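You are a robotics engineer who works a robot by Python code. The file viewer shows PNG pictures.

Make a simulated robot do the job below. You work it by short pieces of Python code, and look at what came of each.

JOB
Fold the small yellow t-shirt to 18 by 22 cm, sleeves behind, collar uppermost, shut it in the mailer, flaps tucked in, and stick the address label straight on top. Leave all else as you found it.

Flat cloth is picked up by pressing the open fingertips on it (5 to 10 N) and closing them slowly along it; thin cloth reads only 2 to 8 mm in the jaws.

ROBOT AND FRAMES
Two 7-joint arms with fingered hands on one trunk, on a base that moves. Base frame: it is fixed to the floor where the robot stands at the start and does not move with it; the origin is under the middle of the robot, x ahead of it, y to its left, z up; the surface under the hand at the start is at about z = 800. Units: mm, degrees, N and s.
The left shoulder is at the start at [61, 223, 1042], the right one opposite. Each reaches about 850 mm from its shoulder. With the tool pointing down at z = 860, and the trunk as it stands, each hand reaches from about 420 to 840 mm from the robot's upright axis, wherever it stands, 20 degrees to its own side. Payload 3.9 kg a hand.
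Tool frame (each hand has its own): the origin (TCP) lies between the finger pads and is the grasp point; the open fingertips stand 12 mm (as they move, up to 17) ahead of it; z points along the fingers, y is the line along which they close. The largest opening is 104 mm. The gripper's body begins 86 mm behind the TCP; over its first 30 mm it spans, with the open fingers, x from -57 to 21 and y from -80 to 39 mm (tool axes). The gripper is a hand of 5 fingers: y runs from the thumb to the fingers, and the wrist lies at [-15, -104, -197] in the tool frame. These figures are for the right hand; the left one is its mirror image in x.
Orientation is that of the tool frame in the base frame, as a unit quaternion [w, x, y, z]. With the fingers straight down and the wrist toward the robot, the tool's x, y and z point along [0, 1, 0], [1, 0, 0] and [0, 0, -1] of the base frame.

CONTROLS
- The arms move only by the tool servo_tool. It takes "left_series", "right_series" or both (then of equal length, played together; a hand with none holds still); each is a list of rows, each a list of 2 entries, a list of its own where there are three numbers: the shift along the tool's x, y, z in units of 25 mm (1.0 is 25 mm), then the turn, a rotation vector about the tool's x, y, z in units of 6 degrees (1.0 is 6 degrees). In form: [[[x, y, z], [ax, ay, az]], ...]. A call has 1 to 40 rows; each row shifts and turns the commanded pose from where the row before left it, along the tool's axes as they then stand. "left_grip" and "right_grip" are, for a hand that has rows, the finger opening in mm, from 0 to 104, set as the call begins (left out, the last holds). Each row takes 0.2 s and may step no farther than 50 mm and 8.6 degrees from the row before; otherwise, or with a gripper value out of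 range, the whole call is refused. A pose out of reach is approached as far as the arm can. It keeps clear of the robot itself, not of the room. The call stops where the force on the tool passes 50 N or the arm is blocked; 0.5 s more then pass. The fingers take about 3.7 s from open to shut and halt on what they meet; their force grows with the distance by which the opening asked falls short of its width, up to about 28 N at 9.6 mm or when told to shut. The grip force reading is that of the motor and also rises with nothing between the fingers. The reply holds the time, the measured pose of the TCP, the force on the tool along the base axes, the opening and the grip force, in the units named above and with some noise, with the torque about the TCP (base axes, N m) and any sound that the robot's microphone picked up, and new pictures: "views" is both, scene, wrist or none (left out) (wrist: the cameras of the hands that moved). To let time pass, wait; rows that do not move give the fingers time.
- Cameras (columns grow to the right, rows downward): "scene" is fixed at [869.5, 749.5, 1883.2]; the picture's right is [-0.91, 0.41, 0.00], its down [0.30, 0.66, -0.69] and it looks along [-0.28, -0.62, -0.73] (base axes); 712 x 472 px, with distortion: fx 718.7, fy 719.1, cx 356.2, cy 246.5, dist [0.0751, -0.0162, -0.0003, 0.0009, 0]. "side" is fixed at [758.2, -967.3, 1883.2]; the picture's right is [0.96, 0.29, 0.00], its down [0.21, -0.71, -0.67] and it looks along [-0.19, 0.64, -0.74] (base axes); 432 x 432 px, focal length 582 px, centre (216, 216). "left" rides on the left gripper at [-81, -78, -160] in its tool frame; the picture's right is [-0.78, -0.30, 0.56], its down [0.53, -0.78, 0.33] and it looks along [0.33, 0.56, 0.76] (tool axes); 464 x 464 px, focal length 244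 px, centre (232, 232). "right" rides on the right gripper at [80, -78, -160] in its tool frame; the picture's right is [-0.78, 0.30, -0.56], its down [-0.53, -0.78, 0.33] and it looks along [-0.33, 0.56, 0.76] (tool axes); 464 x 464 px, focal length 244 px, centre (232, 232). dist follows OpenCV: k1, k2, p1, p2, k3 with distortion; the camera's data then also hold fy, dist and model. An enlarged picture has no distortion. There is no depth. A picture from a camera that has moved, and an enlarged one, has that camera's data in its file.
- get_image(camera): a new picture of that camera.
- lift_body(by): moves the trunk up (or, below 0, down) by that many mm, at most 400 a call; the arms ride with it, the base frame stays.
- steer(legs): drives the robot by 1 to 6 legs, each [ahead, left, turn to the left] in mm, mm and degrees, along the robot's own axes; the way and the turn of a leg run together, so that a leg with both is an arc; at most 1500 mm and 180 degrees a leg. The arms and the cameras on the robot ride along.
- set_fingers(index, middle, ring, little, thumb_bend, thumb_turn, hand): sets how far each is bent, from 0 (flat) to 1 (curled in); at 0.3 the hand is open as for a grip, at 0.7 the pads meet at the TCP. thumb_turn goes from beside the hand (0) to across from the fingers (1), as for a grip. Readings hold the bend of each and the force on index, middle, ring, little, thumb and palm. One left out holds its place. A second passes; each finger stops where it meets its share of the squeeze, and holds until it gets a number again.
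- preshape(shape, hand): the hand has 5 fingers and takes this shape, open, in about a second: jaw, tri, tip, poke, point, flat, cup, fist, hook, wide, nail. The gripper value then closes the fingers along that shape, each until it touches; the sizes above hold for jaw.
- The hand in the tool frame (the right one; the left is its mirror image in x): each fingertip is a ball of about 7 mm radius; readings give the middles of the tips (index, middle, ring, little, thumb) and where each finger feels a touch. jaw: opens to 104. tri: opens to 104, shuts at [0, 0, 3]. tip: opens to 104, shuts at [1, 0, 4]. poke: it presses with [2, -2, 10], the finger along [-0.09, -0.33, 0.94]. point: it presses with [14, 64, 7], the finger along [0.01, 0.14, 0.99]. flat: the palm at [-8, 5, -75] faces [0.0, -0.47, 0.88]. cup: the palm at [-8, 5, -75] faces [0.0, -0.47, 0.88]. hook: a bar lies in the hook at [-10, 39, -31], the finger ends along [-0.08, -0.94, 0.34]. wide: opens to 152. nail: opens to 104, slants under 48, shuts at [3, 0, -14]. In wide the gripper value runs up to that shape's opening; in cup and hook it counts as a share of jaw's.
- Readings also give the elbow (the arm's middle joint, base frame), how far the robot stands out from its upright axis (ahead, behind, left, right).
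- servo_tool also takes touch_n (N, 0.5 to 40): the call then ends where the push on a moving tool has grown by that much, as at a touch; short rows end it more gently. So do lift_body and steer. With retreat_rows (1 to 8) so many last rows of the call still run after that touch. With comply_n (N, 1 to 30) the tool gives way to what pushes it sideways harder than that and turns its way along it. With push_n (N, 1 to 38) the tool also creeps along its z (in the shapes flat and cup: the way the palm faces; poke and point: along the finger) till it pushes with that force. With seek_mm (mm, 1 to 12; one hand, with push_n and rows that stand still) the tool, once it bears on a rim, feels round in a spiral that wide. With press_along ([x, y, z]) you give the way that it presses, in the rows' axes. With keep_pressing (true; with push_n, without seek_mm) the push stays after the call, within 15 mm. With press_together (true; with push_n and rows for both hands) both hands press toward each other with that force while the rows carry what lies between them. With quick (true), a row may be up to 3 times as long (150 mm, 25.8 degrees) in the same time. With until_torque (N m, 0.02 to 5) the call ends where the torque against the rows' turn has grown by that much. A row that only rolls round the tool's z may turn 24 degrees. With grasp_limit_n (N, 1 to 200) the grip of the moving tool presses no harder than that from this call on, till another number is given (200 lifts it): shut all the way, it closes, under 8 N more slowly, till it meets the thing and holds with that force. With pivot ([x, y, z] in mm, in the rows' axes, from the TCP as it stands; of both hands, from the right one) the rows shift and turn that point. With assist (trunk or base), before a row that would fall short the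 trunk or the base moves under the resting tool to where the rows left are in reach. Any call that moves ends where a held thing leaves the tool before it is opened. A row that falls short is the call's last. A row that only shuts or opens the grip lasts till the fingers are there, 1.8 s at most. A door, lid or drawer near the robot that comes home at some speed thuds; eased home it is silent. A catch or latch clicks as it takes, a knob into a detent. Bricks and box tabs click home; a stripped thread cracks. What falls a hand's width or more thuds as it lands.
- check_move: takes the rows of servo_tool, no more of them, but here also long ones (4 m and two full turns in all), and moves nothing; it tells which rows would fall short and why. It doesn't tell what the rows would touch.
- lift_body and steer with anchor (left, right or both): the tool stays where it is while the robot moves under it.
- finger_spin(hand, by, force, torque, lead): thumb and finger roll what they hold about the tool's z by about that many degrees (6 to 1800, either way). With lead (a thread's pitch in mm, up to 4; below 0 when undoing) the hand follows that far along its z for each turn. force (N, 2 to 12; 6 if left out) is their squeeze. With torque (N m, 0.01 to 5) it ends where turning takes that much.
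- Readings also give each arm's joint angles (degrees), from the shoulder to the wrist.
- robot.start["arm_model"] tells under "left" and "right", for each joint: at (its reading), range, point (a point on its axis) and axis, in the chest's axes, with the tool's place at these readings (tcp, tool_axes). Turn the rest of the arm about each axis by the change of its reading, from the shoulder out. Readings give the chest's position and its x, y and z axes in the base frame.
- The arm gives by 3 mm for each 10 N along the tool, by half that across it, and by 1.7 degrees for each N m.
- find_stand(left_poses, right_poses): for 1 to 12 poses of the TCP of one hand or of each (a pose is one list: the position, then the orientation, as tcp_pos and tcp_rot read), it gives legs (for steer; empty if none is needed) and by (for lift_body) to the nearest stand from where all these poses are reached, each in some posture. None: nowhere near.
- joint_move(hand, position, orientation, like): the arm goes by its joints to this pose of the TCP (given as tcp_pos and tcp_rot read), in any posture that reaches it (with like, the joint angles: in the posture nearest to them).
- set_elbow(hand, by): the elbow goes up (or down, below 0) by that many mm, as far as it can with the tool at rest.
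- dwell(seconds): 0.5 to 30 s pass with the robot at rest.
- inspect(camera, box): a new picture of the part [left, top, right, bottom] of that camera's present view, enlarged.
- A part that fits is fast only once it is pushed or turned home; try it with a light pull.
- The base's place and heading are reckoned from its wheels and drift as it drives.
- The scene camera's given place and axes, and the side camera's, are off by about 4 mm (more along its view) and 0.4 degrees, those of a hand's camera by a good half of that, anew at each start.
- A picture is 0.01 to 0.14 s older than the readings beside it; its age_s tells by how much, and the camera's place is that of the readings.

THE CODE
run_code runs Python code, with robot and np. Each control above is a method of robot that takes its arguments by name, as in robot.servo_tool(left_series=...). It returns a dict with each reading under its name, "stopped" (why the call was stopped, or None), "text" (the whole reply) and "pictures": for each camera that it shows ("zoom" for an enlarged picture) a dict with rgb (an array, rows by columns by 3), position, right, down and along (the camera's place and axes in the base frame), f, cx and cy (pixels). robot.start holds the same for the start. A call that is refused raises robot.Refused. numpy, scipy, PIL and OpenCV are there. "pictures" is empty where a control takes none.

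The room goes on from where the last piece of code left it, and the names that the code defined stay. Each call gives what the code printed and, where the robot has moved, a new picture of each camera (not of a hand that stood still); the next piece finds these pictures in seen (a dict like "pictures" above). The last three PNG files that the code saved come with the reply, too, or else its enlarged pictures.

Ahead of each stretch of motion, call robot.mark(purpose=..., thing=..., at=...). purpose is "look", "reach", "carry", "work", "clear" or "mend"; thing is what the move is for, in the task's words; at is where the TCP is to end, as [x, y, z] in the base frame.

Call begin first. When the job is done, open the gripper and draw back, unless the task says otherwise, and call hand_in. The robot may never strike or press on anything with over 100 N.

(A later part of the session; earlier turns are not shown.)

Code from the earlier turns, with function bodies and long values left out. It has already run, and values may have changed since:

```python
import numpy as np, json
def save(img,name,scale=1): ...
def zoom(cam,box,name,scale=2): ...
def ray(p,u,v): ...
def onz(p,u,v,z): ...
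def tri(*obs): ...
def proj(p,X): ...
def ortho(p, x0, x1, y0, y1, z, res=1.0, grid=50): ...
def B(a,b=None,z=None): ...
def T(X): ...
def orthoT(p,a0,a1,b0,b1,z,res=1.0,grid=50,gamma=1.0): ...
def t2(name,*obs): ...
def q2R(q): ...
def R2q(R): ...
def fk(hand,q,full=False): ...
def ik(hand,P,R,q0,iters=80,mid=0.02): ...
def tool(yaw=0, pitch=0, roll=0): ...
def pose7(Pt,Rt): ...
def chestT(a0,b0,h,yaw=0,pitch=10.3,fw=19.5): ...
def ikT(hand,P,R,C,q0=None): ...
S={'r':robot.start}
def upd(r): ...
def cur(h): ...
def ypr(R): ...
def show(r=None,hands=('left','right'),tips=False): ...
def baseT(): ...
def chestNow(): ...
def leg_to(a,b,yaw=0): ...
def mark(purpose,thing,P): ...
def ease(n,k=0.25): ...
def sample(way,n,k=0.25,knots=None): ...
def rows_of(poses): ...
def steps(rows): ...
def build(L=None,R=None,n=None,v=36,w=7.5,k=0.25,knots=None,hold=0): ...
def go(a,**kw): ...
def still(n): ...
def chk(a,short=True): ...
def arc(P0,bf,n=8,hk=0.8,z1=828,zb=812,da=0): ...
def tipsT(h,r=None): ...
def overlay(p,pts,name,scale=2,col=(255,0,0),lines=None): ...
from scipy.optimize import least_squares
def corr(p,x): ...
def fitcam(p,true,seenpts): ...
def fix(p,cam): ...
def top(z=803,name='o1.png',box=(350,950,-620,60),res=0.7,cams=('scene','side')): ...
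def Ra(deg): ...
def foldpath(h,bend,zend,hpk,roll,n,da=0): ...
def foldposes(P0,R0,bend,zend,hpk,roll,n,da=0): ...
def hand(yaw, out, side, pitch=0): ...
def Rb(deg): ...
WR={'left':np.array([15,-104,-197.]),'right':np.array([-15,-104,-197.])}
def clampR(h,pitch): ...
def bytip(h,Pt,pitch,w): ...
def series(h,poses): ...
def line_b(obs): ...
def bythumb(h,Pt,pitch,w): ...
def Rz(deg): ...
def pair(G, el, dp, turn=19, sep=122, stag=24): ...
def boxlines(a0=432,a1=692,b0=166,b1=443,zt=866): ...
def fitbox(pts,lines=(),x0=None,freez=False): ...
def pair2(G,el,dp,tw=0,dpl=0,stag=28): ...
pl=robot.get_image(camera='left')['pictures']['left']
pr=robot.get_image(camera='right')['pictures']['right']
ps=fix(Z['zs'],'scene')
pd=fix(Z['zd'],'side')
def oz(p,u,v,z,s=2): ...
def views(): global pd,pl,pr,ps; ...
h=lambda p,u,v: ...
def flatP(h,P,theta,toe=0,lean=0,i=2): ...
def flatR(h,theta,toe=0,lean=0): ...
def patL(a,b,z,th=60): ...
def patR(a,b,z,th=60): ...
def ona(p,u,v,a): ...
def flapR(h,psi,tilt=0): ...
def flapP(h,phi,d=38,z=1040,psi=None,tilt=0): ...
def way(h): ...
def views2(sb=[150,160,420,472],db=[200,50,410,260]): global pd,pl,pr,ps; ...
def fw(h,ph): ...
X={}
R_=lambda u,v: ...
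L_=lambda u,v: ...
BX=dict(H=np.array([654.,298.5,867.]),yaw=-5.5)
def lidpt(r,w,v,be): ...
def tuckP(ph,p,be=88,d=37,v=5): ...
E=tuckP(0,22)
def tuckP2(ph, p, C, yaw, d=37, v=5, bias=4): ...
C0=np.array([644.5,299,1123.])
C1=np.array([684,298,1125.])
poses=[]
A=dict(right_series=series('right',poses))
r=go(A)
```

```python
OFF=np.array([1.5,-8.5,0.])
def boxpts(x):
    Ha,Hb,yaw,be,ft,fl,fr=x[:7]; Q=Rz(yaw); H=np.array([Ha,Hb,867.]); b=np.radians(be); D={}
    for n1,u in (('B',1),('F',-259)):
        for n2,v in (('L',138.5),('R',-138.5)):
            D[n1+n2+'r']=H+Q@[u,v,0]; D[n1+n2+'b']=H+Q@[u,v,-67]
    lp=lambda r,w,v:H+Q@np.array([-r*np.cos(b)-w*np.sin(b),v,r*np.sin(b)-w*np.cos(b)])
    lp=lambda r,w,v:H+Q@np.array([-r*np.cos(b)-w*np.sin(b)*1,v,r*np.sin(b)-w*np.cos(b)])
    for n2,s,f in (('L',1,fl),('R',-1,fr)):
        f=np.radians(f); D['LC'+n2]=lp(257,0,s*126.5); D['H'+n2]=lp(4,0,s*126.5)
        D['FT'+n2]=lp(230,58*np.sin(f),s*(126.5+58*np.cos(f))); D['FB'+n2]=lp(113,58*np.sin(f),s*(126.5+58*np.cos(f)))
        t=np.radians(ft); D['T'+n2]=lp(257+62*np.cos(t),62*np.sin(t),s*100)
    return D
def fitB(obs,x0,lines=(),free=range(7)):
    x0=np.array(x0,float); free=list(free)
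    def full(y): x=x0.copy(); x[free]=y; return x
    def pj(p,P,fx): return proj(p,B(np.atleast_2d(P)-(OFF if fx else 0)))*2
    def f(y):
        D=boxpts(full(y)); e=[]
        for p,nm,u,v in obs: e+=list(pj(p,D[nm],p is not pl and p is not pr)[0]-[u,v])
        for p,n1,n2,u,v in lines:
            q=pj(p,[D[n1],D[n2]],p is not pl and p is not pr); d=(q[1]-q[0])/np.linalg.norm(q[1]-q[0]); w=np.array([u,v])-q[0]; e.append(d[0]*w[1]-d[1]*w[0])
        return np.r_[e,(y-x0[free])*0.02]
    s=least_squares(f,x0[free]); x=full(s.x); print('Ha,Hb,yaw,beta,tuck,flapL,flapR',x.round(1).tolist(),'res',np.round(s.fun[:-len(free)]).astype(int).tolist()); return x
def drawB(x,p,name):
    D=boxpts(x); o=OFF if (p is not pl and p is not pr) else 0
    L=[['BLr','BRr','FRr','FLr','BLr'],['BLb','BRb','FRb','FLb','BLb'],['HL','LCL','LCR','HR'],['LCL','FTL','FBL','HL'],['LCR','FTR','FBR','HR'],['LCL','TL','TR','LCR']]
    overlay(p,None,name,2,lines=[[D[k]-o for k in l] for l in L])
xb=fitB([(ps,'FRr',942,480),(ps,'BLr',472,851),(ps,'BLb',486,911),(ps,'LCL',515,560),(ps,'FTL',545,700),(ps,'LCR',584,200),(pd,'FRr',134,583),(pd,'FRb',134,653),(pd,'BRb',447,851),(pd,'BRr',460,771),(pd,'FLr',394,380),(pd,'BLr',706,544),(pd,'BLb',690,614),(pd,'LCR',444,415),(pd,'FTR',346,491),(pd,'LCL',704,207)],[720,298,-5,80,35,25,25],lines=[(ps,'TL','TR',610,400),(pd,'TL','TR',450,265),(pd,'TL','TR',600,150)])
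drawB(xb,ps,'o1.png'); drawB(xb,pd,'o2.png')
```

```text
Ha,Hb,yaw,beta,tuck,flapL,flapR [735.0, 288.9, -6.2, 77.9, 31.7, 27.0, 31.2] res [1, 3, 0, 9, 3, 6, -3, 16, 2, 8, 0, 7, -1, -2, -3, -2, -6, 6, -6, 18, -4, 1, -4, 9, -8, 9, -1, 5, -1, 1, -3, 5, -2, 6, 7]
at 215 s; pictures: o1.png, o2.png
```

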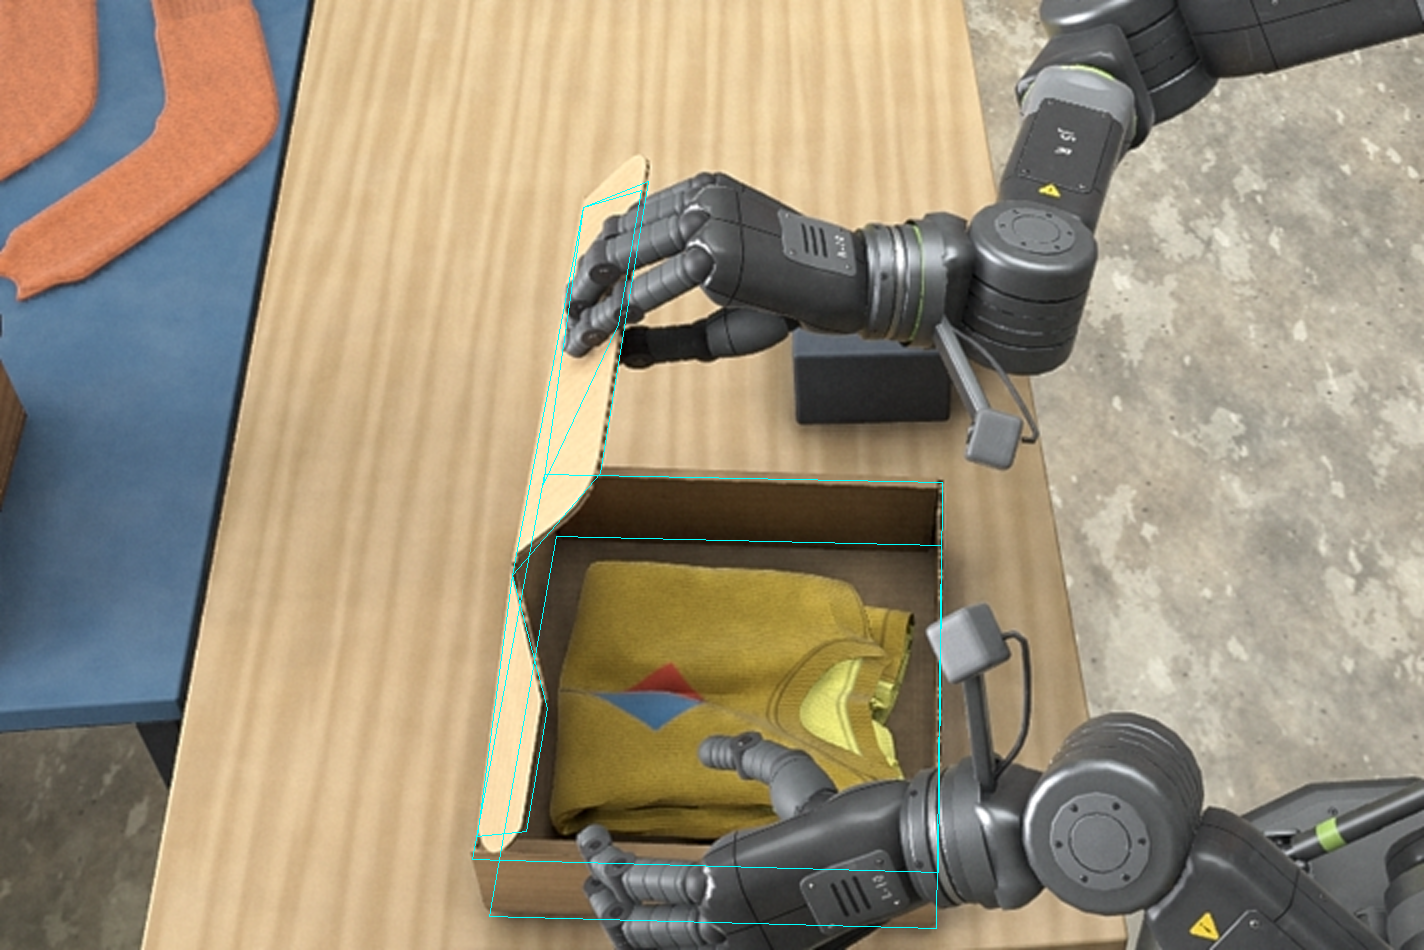

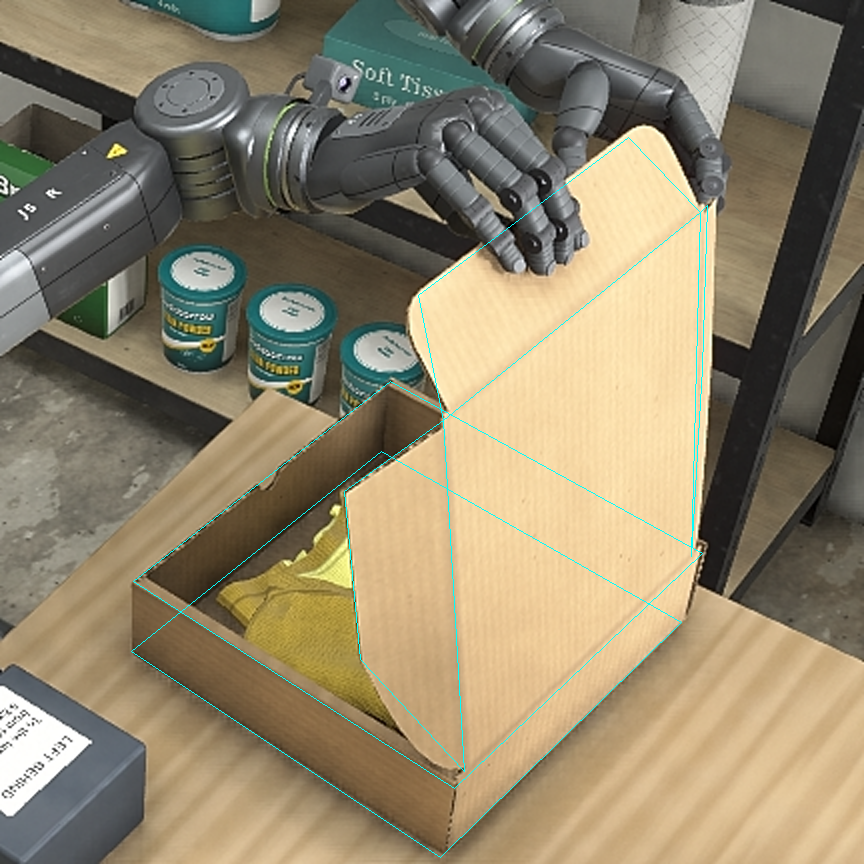

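```python
P0,R0=cur('right'); Q=Rz(-6.2)
def tuckP3(ph,dp,C,d=37):
    f=np.radians(ph); Rp=tool(0,dp)@tool(0,0).T
    return (np.array(C,float)+Q@np.array([-d*np.sin(f),5.5,d*np.cos(f)]),Q@Rp@Q.T@R0)
Hh=np.array([734.,289,867]); cre=lambda be:Hh+Q@np.array([-256*np.cos(np.radians(be)),0,256*np.sin(np.radians(be))])
print(tuckP3(44,0,cre(78)+[0,0,7])[0],P0)
ways=[tuckP3(54,3,cre(79)+[0,0,-1]),tuckP3(72,13,cre(83)+[0,0,-1]),tuckP3(95,25,cre(88)+[0,0,-1])]
A=build(R=ways,n=9,knots=[0,1,2.2,3.6]); chk(A); print([w[0].round() for w in ways])
mark('work','front flap of the mailer',ways[-1][0])
r=go(A); print(tipsT('right').round(1),r['right_torque'])
views2([130,130,420,472],[200,40,430,270])
```

```text
[ 656.1  303.  1151. ] [ 657.9  303.  1152. ]
{'right_series': (9, array([8.6, 4.3]))} every row is in reach
[array([ 656.,  303., 1139.]), array([ 669.,  302., 1132.]), array([ 689.,  299., 1119.])]
t 217.1 stopped: None
  right P [ 687.2  298.  1125.7] x[-0.01  0.99 -0.11] y[-0.01  0.11  0.99] z[1.   0.01 0.01] F [-1.9 -2.9  9.5] w 0.0 gf 18.1 ff [22.0, 3.8, 1.2, 0.4, 18.2, 0.0]
      q [55.4, 15.5, -77.3, 77.0, -78.7, -65.0, 111.1] elbow [ 319.9   21.7 1062. ]
   | right joints allow a turn about the tool's z of: [120.0, -300.0]
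[[ 691.4  311.9 1129.4]
 [ 690.1  287.2 1130.9]
 [ 686.   271.8 1131.2]
 [ 674.6  256.1 1132.4]
 [ 689.2  299.7 1117.1]] [0.15, -0.05, 0.01]
at 217 s; pictures: scene, right, side, zs.png, zd.png, hands.png
```

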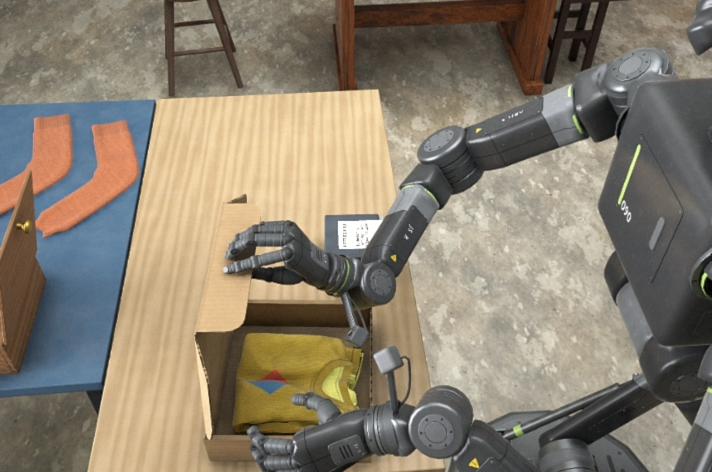

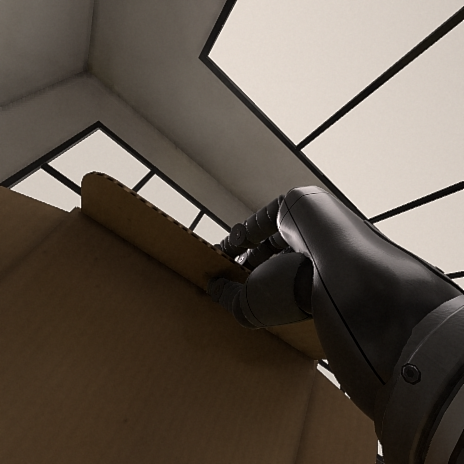

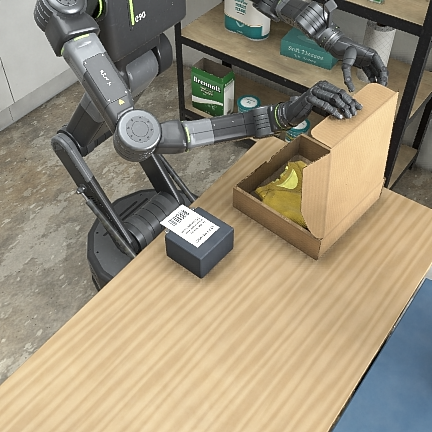

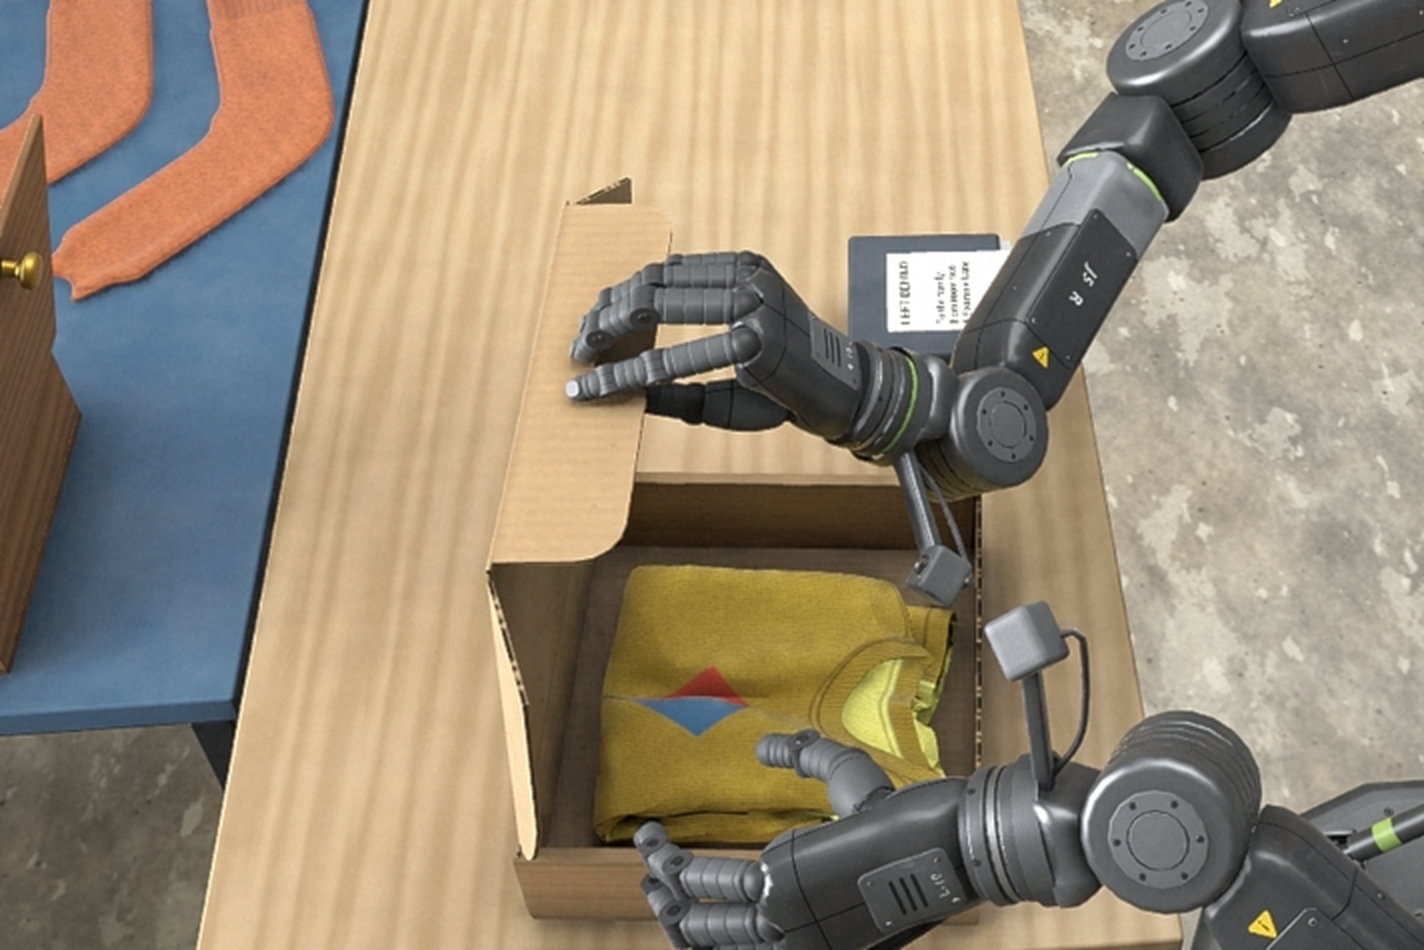

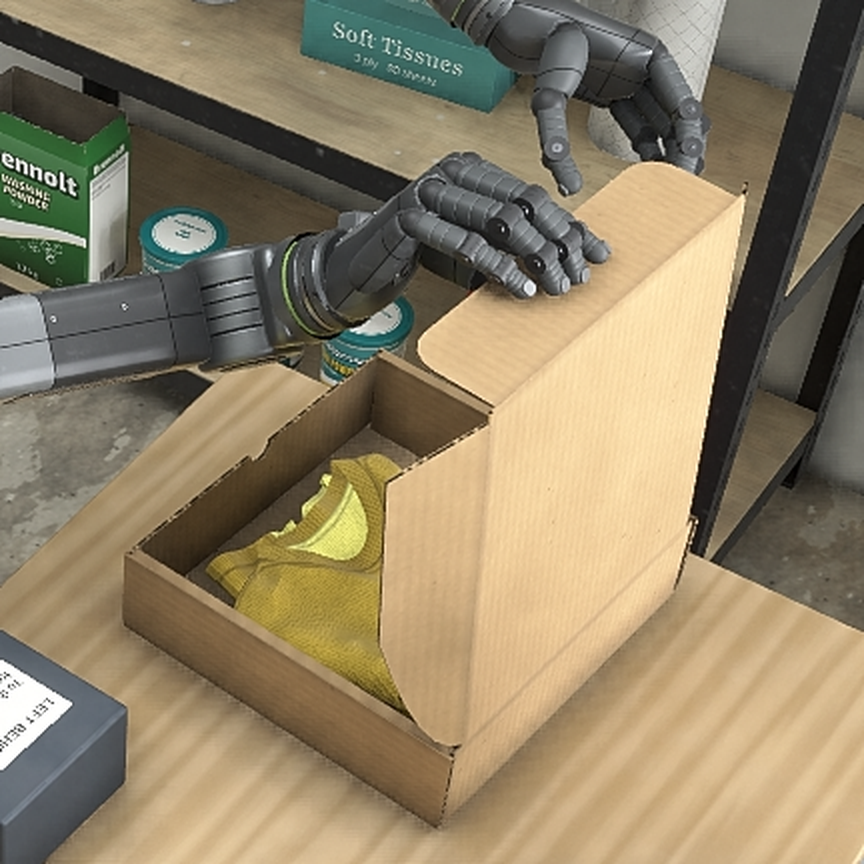

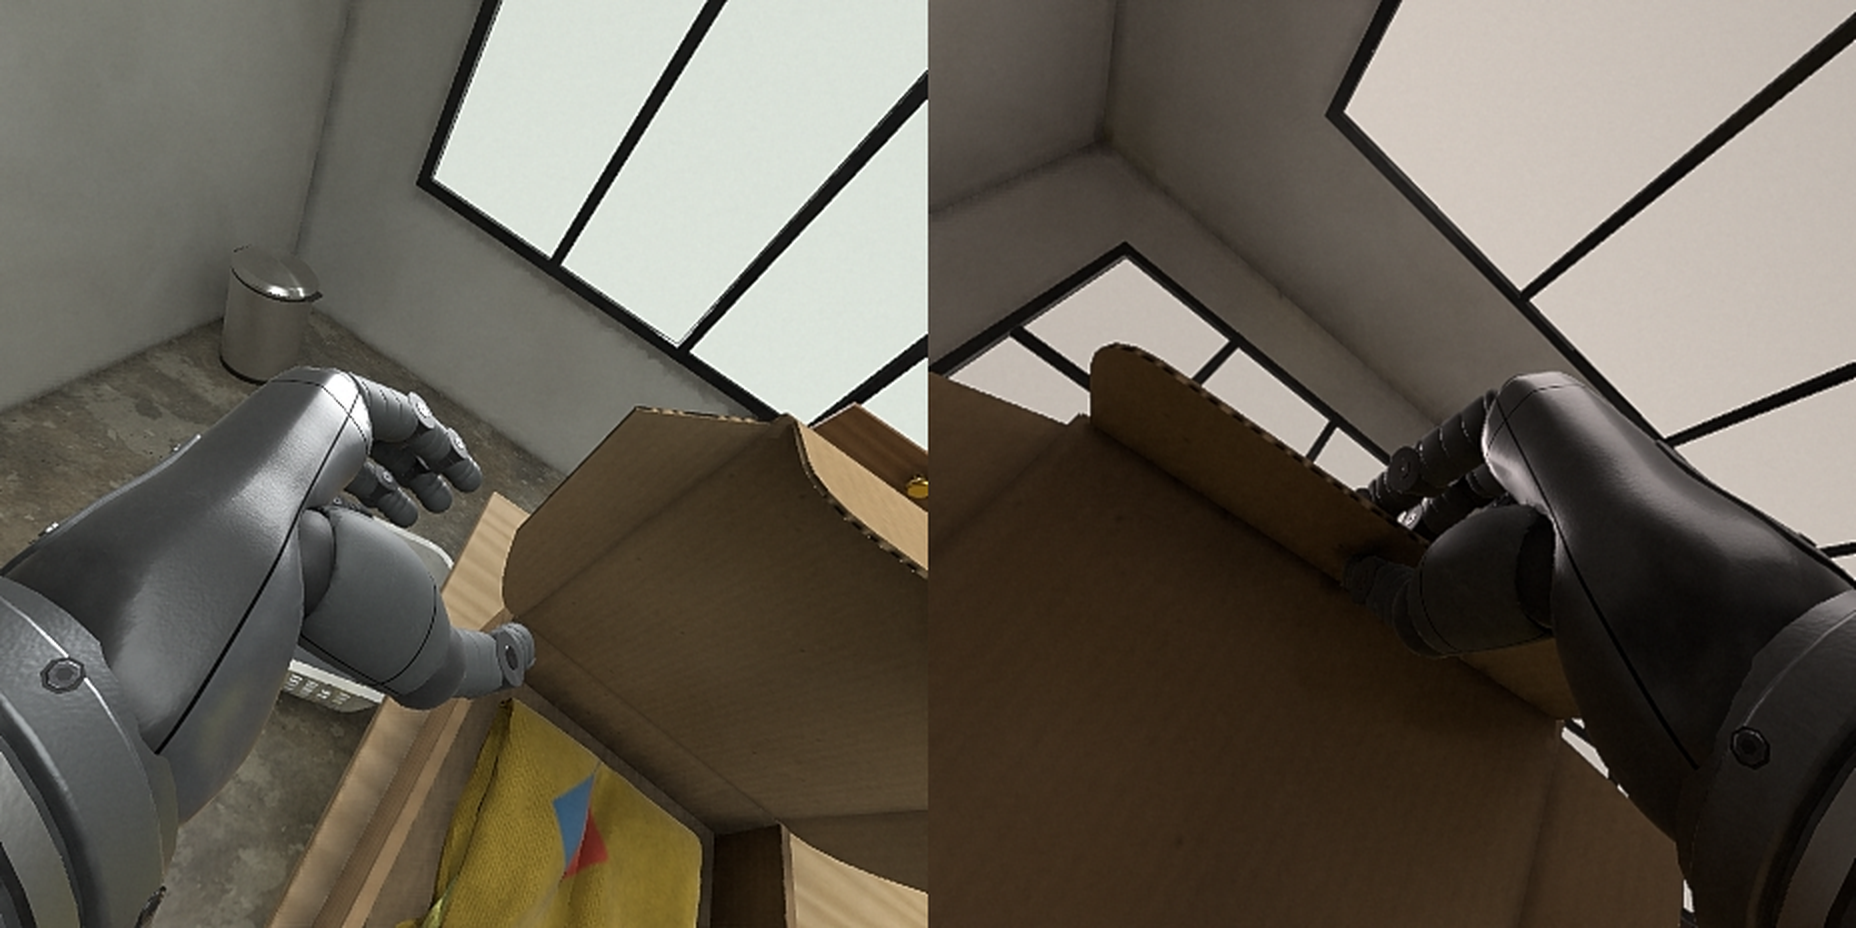

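```python
xb=fitB([(ps,'BLr',514,858),(ps,'BLb',528,917),(ps,'LCL',488,570),(ps,'FTL',531,708),(ps,'LCR',567,204),(ps,'FTR',630,180),(pd,'FRr',124,556),(pd,'FRb',124,625),(pd,'BRb',438,828),(pd,'BRr',452,748),(pd,'FLr',382,350),(pd,'BLr',697,520),(pd,'BLb',680,590),(pd,'LCR',492,413),(pd,'FTR',387,483),(pd,'LCL',742,194)],[740,290,-5,88,90,25,25],lines=[(ps,'TL','TR',637,470),(ps,'TL','TR',668,245),(pd,'TL','TR',450,312),(pd,'TL','TR',610,182)])
P0,R0=cur('right'); Q=Rz(xb[2]); D=boxpts(xb); Cc=(D['LCL']+D['LCR'])/2
rel=Q.T@(P0-Cc); print(Cc,rel)
```

```text
Ha,Hb,yaw,beta,tuck,flapL,flapR [745.1, 290.0, -5.5, 84.3, 84.4, 26.7, 27.9] res [-2, 5, 2, 3, -1, 1, -2, -7, -1, -2, -3, -1, 3, -3, 1, -2, 1, -1, 1, 11, -2, -1, -1, 0, -5, 0, -2, -4, 0, -4, -1, -1, 1, -3, 0, 0]
[ 719.7  292.4 1122.7] [-32.9   2.5   3. ]
at 217 s; pictures: none, as the robot has not moved
```

```python
Hh=np.array([745.,290,867])
def tuckP4(ph,dp,be,d=33):
    f=np.radians(ph); Rp=tool(0,dp)@tool(0,0).T; C=Hh+Q@np.array([-257*np.cos(np.radians(be)),0,257*np.sin(np.radians(be))])
    return (C+Q@np.array([-d*np.sin(f),2.5,d*np.cos(f)+2.5]),Q@Rp@Q.T@R0)
print(tuckP4(90,0,84.3)[0],P0)
ways=[tuckP4(105,7,87.5),tuckP4(120,14,90.5),tuckP4(133,19,93)]
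A=build(R=ways,n=8,knots=[0,1,2,2.9]); chk(A); print([(w[0].round(),(w[0]+w[1]@WR['right']).round()) for w in ways])
mark('work','front flap of the mailer',ways[-1][0])
r=go(A); print(tipsT('right').round(1),r['right_torque'])
views2([130,130,420,472],[200,40,430,270])
```

```text
[ 687.   298.1 1125.2] [ 687.2  298.  1125.7]
{'right_series': (8, array([8.6, 3.2]))} every row is in reach
[(array([ 702.,  297., 1118.]), array([520., 266., 992.])), (array([ 719.,  295., 1110.]), array([554., 263., 963.])), (array([ 735.,  294., 1104.]), array([583., 260., 944.]))]
t 219.3 stopped: None
  right P [ 734.6  295.1 1104.9] x[ 0.02  0.99 -0.13] y[-0.34  0.13  0.93] z[0.94 0.02 0.34] F [-0.4 -1.9 14.7] w 0.0 gf 17.9 ff [14.8, 7.7, 1.7, 0.1, 12.2, 0.0]
      q [60.1, -9.0, -85.0, 14.8, -99.2, -83.4, 152.3] elbow [ 334.1  161.  1082. ]
   | right joints allow a turn about the tool's z of: [0.0, -90.0]
[[ 736.9  302.  1112.4]
 [ 736.5  286.1 1113. ]
 [ 731.3  268.8 1113. ]
 [ 721.2  252.9 1109.9]
 [ 739.   295.2 1098.8]] [-0.09, -0.12, 0.02]
at 219 s; pictures: scene, right, side, zs.png, zd.png, hands.png
```

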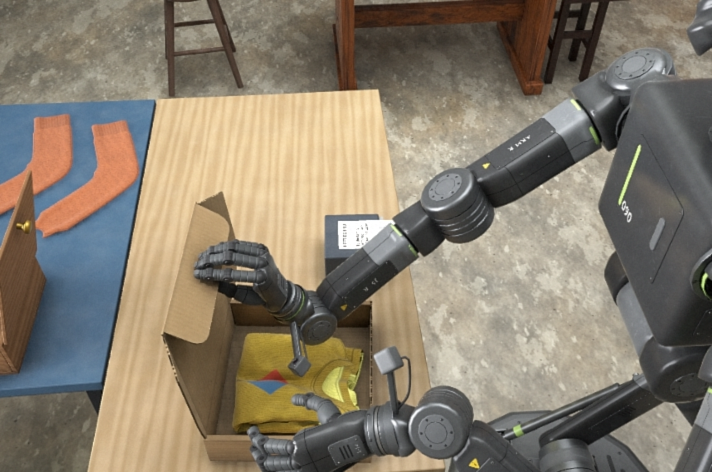

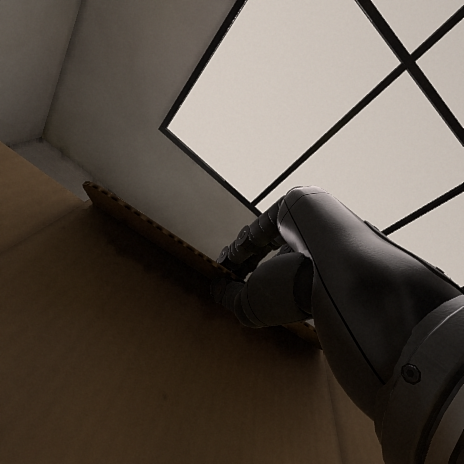

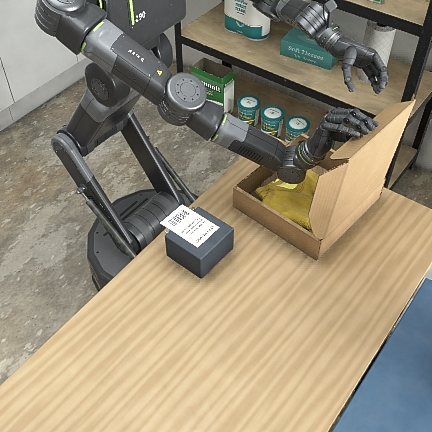

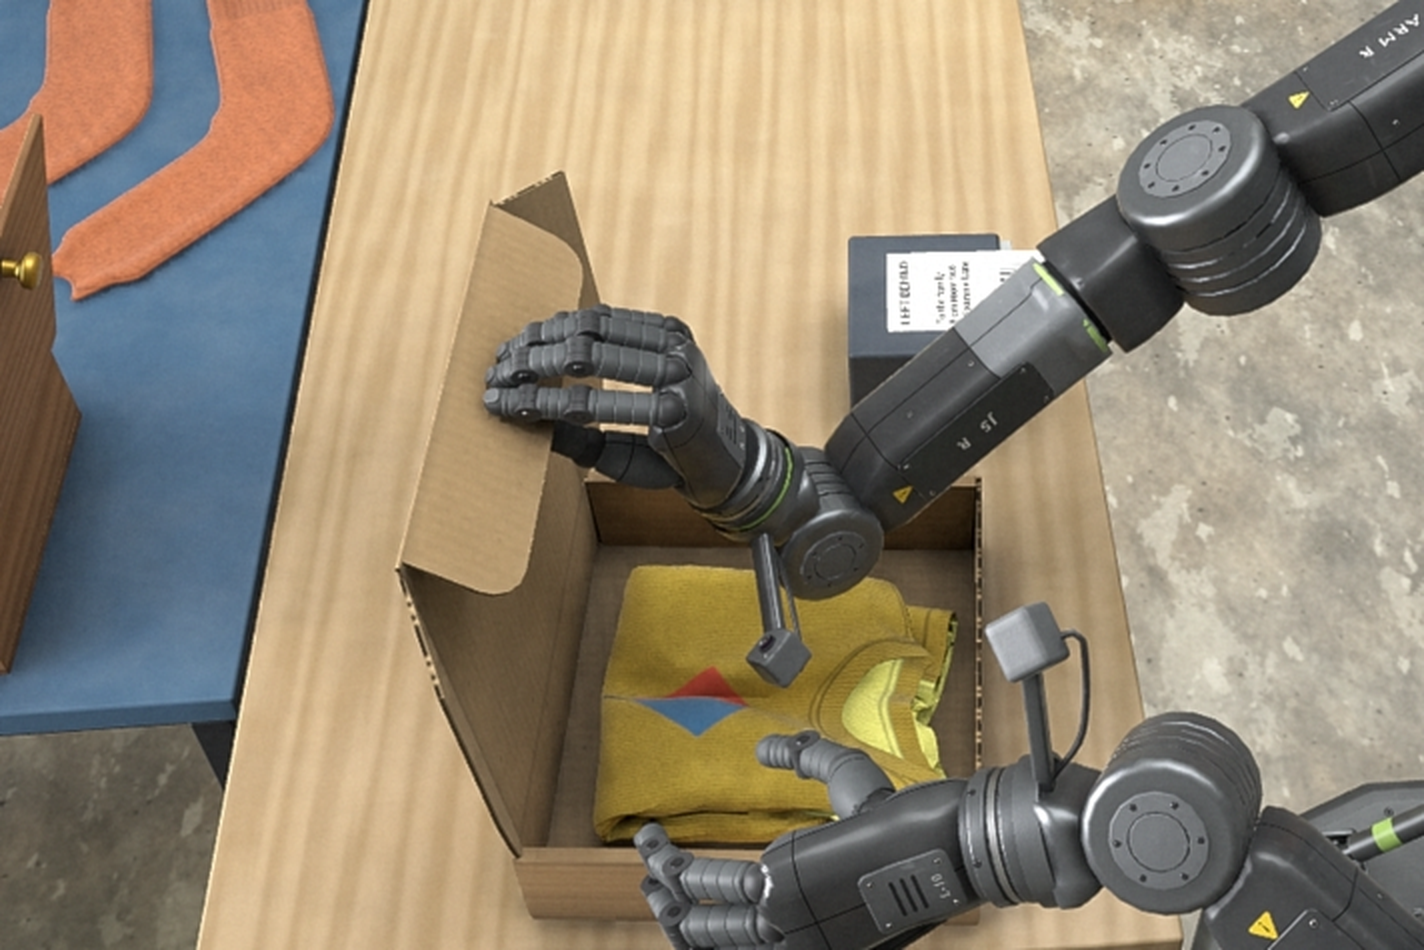

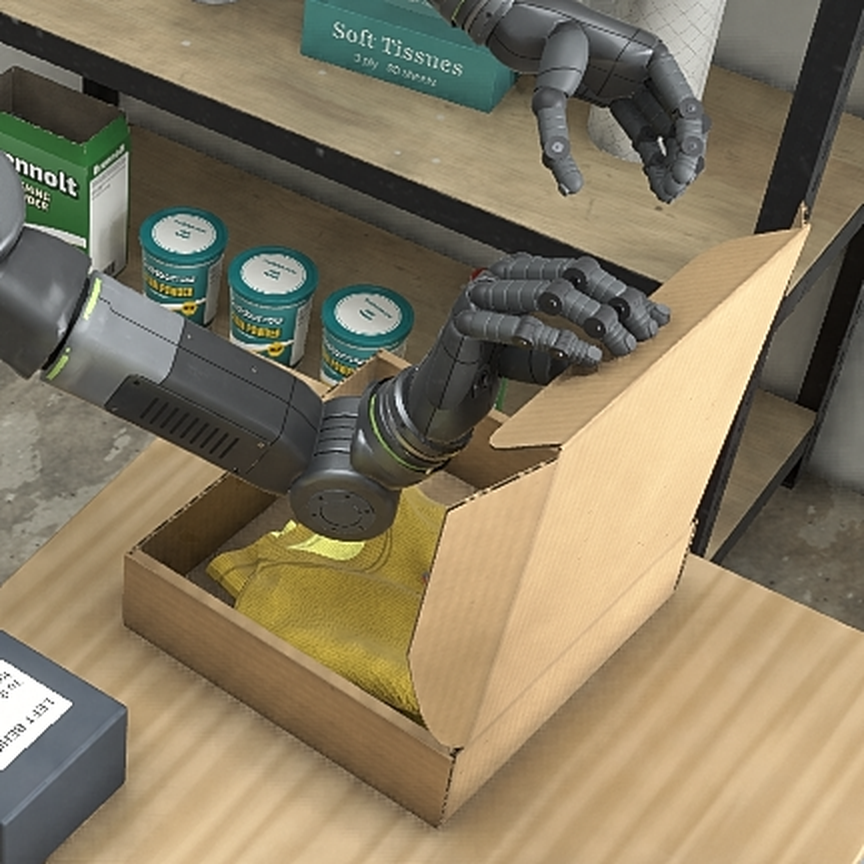

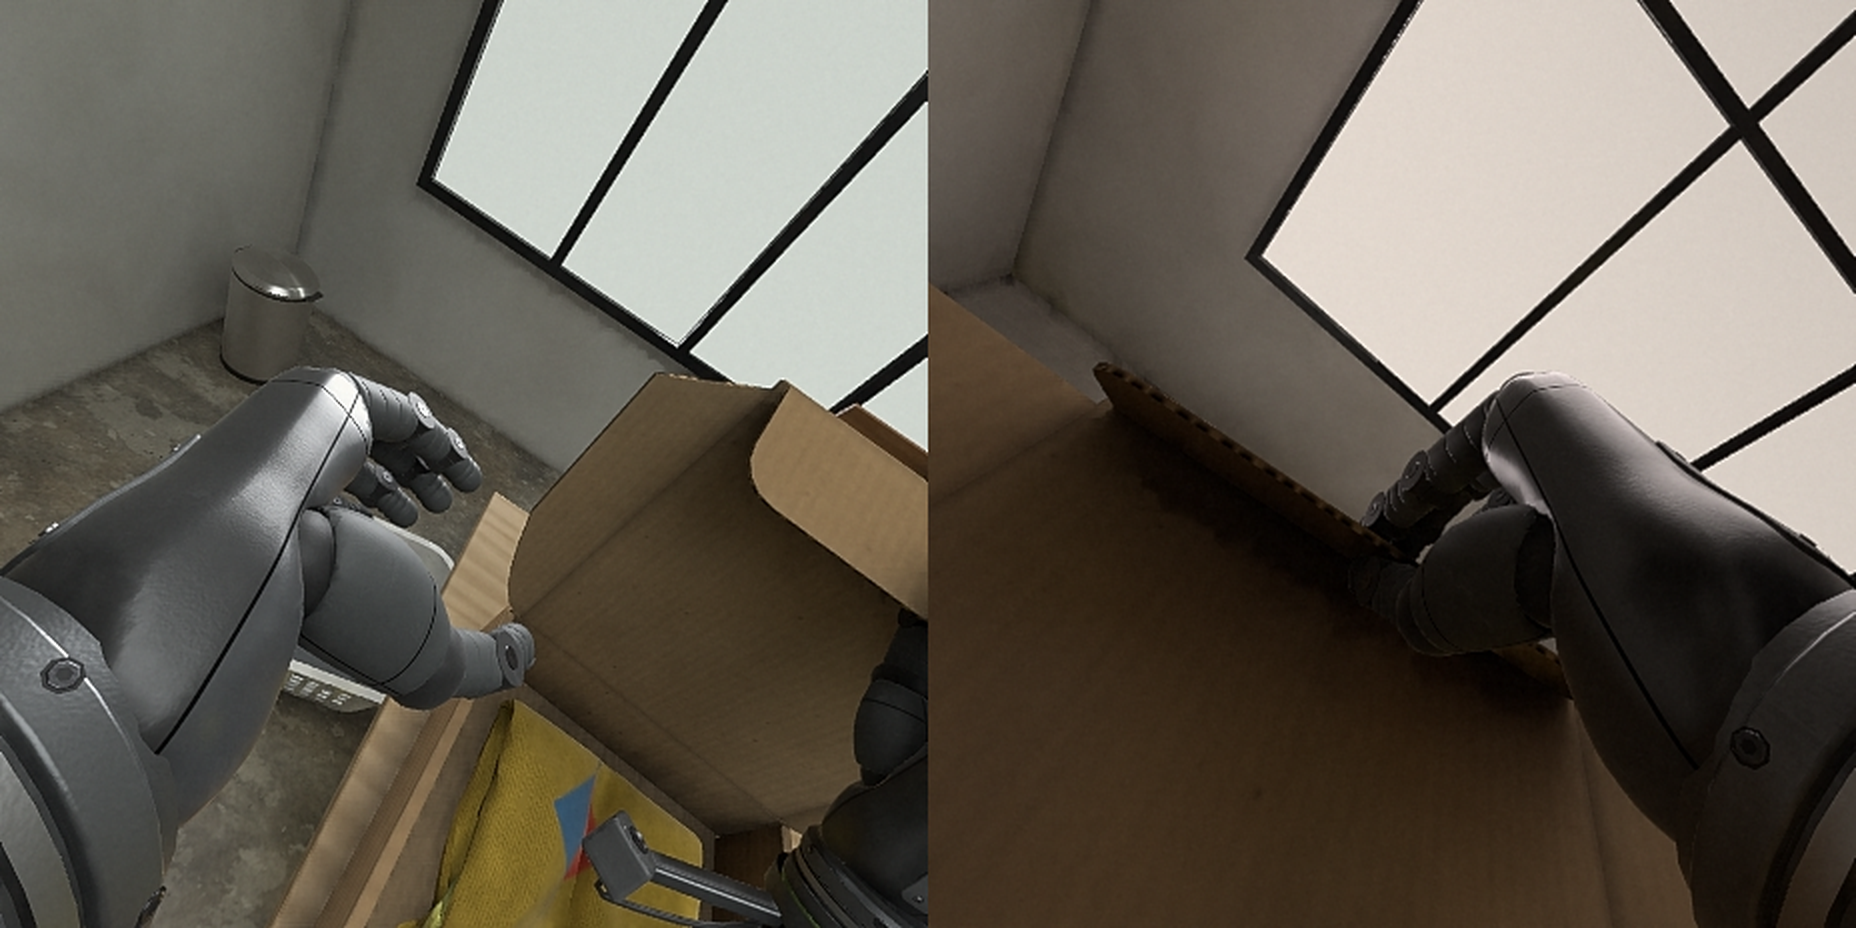

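```python
xb=fitB([(ps,'BLr',514,858),(ps,'BLb',528,917),(ps,'LCL',397,570),(ps,'FTL',445,708),(ps,'LCR',492,204),(ps,'FTR',562,173),(pd,'FRr',124,556),(pd,'FRb',124,625),(pd,'BRb',438,828),(pd,'BRr',452,748),(pd,'BLr',697,520),(pd,'BLb',680,590),(pd,'LCR',560,447),(pd,'FTR',446,511),(pd,'LCL',808,226)],[745,290,-5,93,130,25,25],lines=[(ps,'TL','TR',535,520),(ps,'TL','TR',580,295),(pd,'TL','TR',520,410),(pd,'TL','TR',690,262)])
zl=zoom('right',[60,150,260,350],'zr',2)
print(S['r']['right_contact_force'])
```

```text
Ha,Hb,yaw,beta,tuck,flapL,flapR [744.7, 290.5, -5.5, 93.7, 131.3, 24.3, 26.1] res [-2, 6, 2, 4, 1, 0, -4, -11, -1, -3, -2, -1, 3, -4, 1, -3, 1, -1, 1, 10, -1, -1, -5, -1, -2, -3, 3, -4, -2, -5, 1, 1, 0, 0]
[-1.0, -1.7, 14.7]
at 219 s; pictures: zr.png
```

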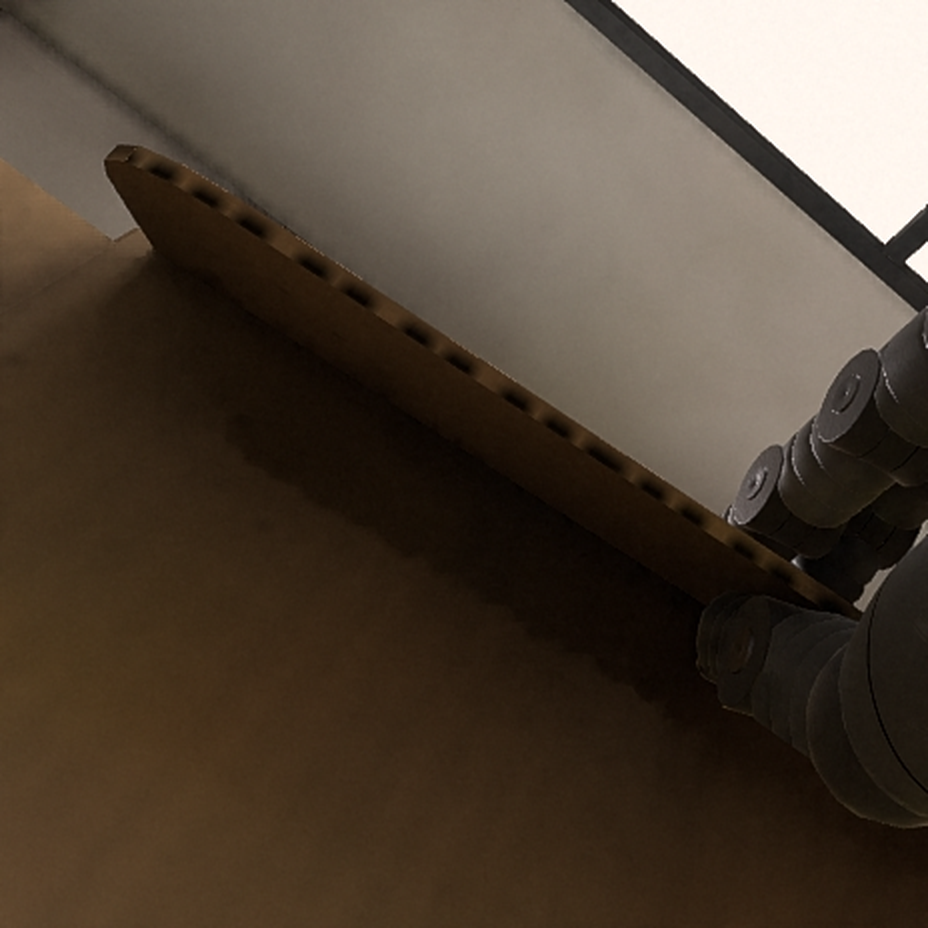

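```python
w1=tuckP4(120,14,91.5); w2=tuckP4(104,6,89.5)
A=build(R=[(w1[0]+[-1,0,1],w1[1]),(w2[0]+[-2,0,3],w2[1])],n=5,knots=[0,1,2.2])
mark('clear','front flap of the mailer',w2[0])
r=go(A); print(r['right_torque'])
r=go(dict(right_series=still(1)),right_grip=44); print(tipsT('right').round(1),r['right_torque'])
views2([130,130,420,472],[200,40,430,270])
```

```text
t 220.7 stopped: None
  right P [ 710.9  297.4 1117.1] x[-0.    0.99 -0.12] y[-0.1   0.12  0.99] z[1.   0.02 0.1 ] F [-0.3  1.6  4.6] w 0.0 gf 17.5 ff [11.6, 6.3, 0.3, 0.1, 13.7, 0.0]
      q [56.6, 11.4, -78.6, 64.1, -87.1, -67.1, 121.8] elbow [ 326.2   45.3 1064. ]
   | right joints allow a turn about the tool's z of: [90.0, -300.0]
[-0.04, 0.0, 0.04]
t 223.5 stopped: None
  right P [ 710.7  297.2 1116.3] x[-0.    0.99 -0.12] y[-0.1   0.12  0.99] z[1.   0.01 0.1 ] F [-0.3 -0.2  1.2] w 44.4 gf 0.1 ff [0.9, 0.1, 0.0, 0.1, 0.1, 0.0]
      q [56.5, 11.4, -78.6, 64.3, -87.1, -67.1, 121.6] elbow [ 326.5   44.4 1064. ]
   | right joints allow a turn about the tool's z of: [100.0, -300.0]
[[ 712.   306.5 1144.7]
 [ 711.5  289.9 1146.5]
 [ 707.5  274.2 1147.9]
 [ 696.5  259.3 1152. ]
 [ 717.6  293.9 1087.2]] [-0.02, 0.07, 0.07]
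at 224 s; pictures: scene, right, side, zs.png, zd.png, hands.png
```

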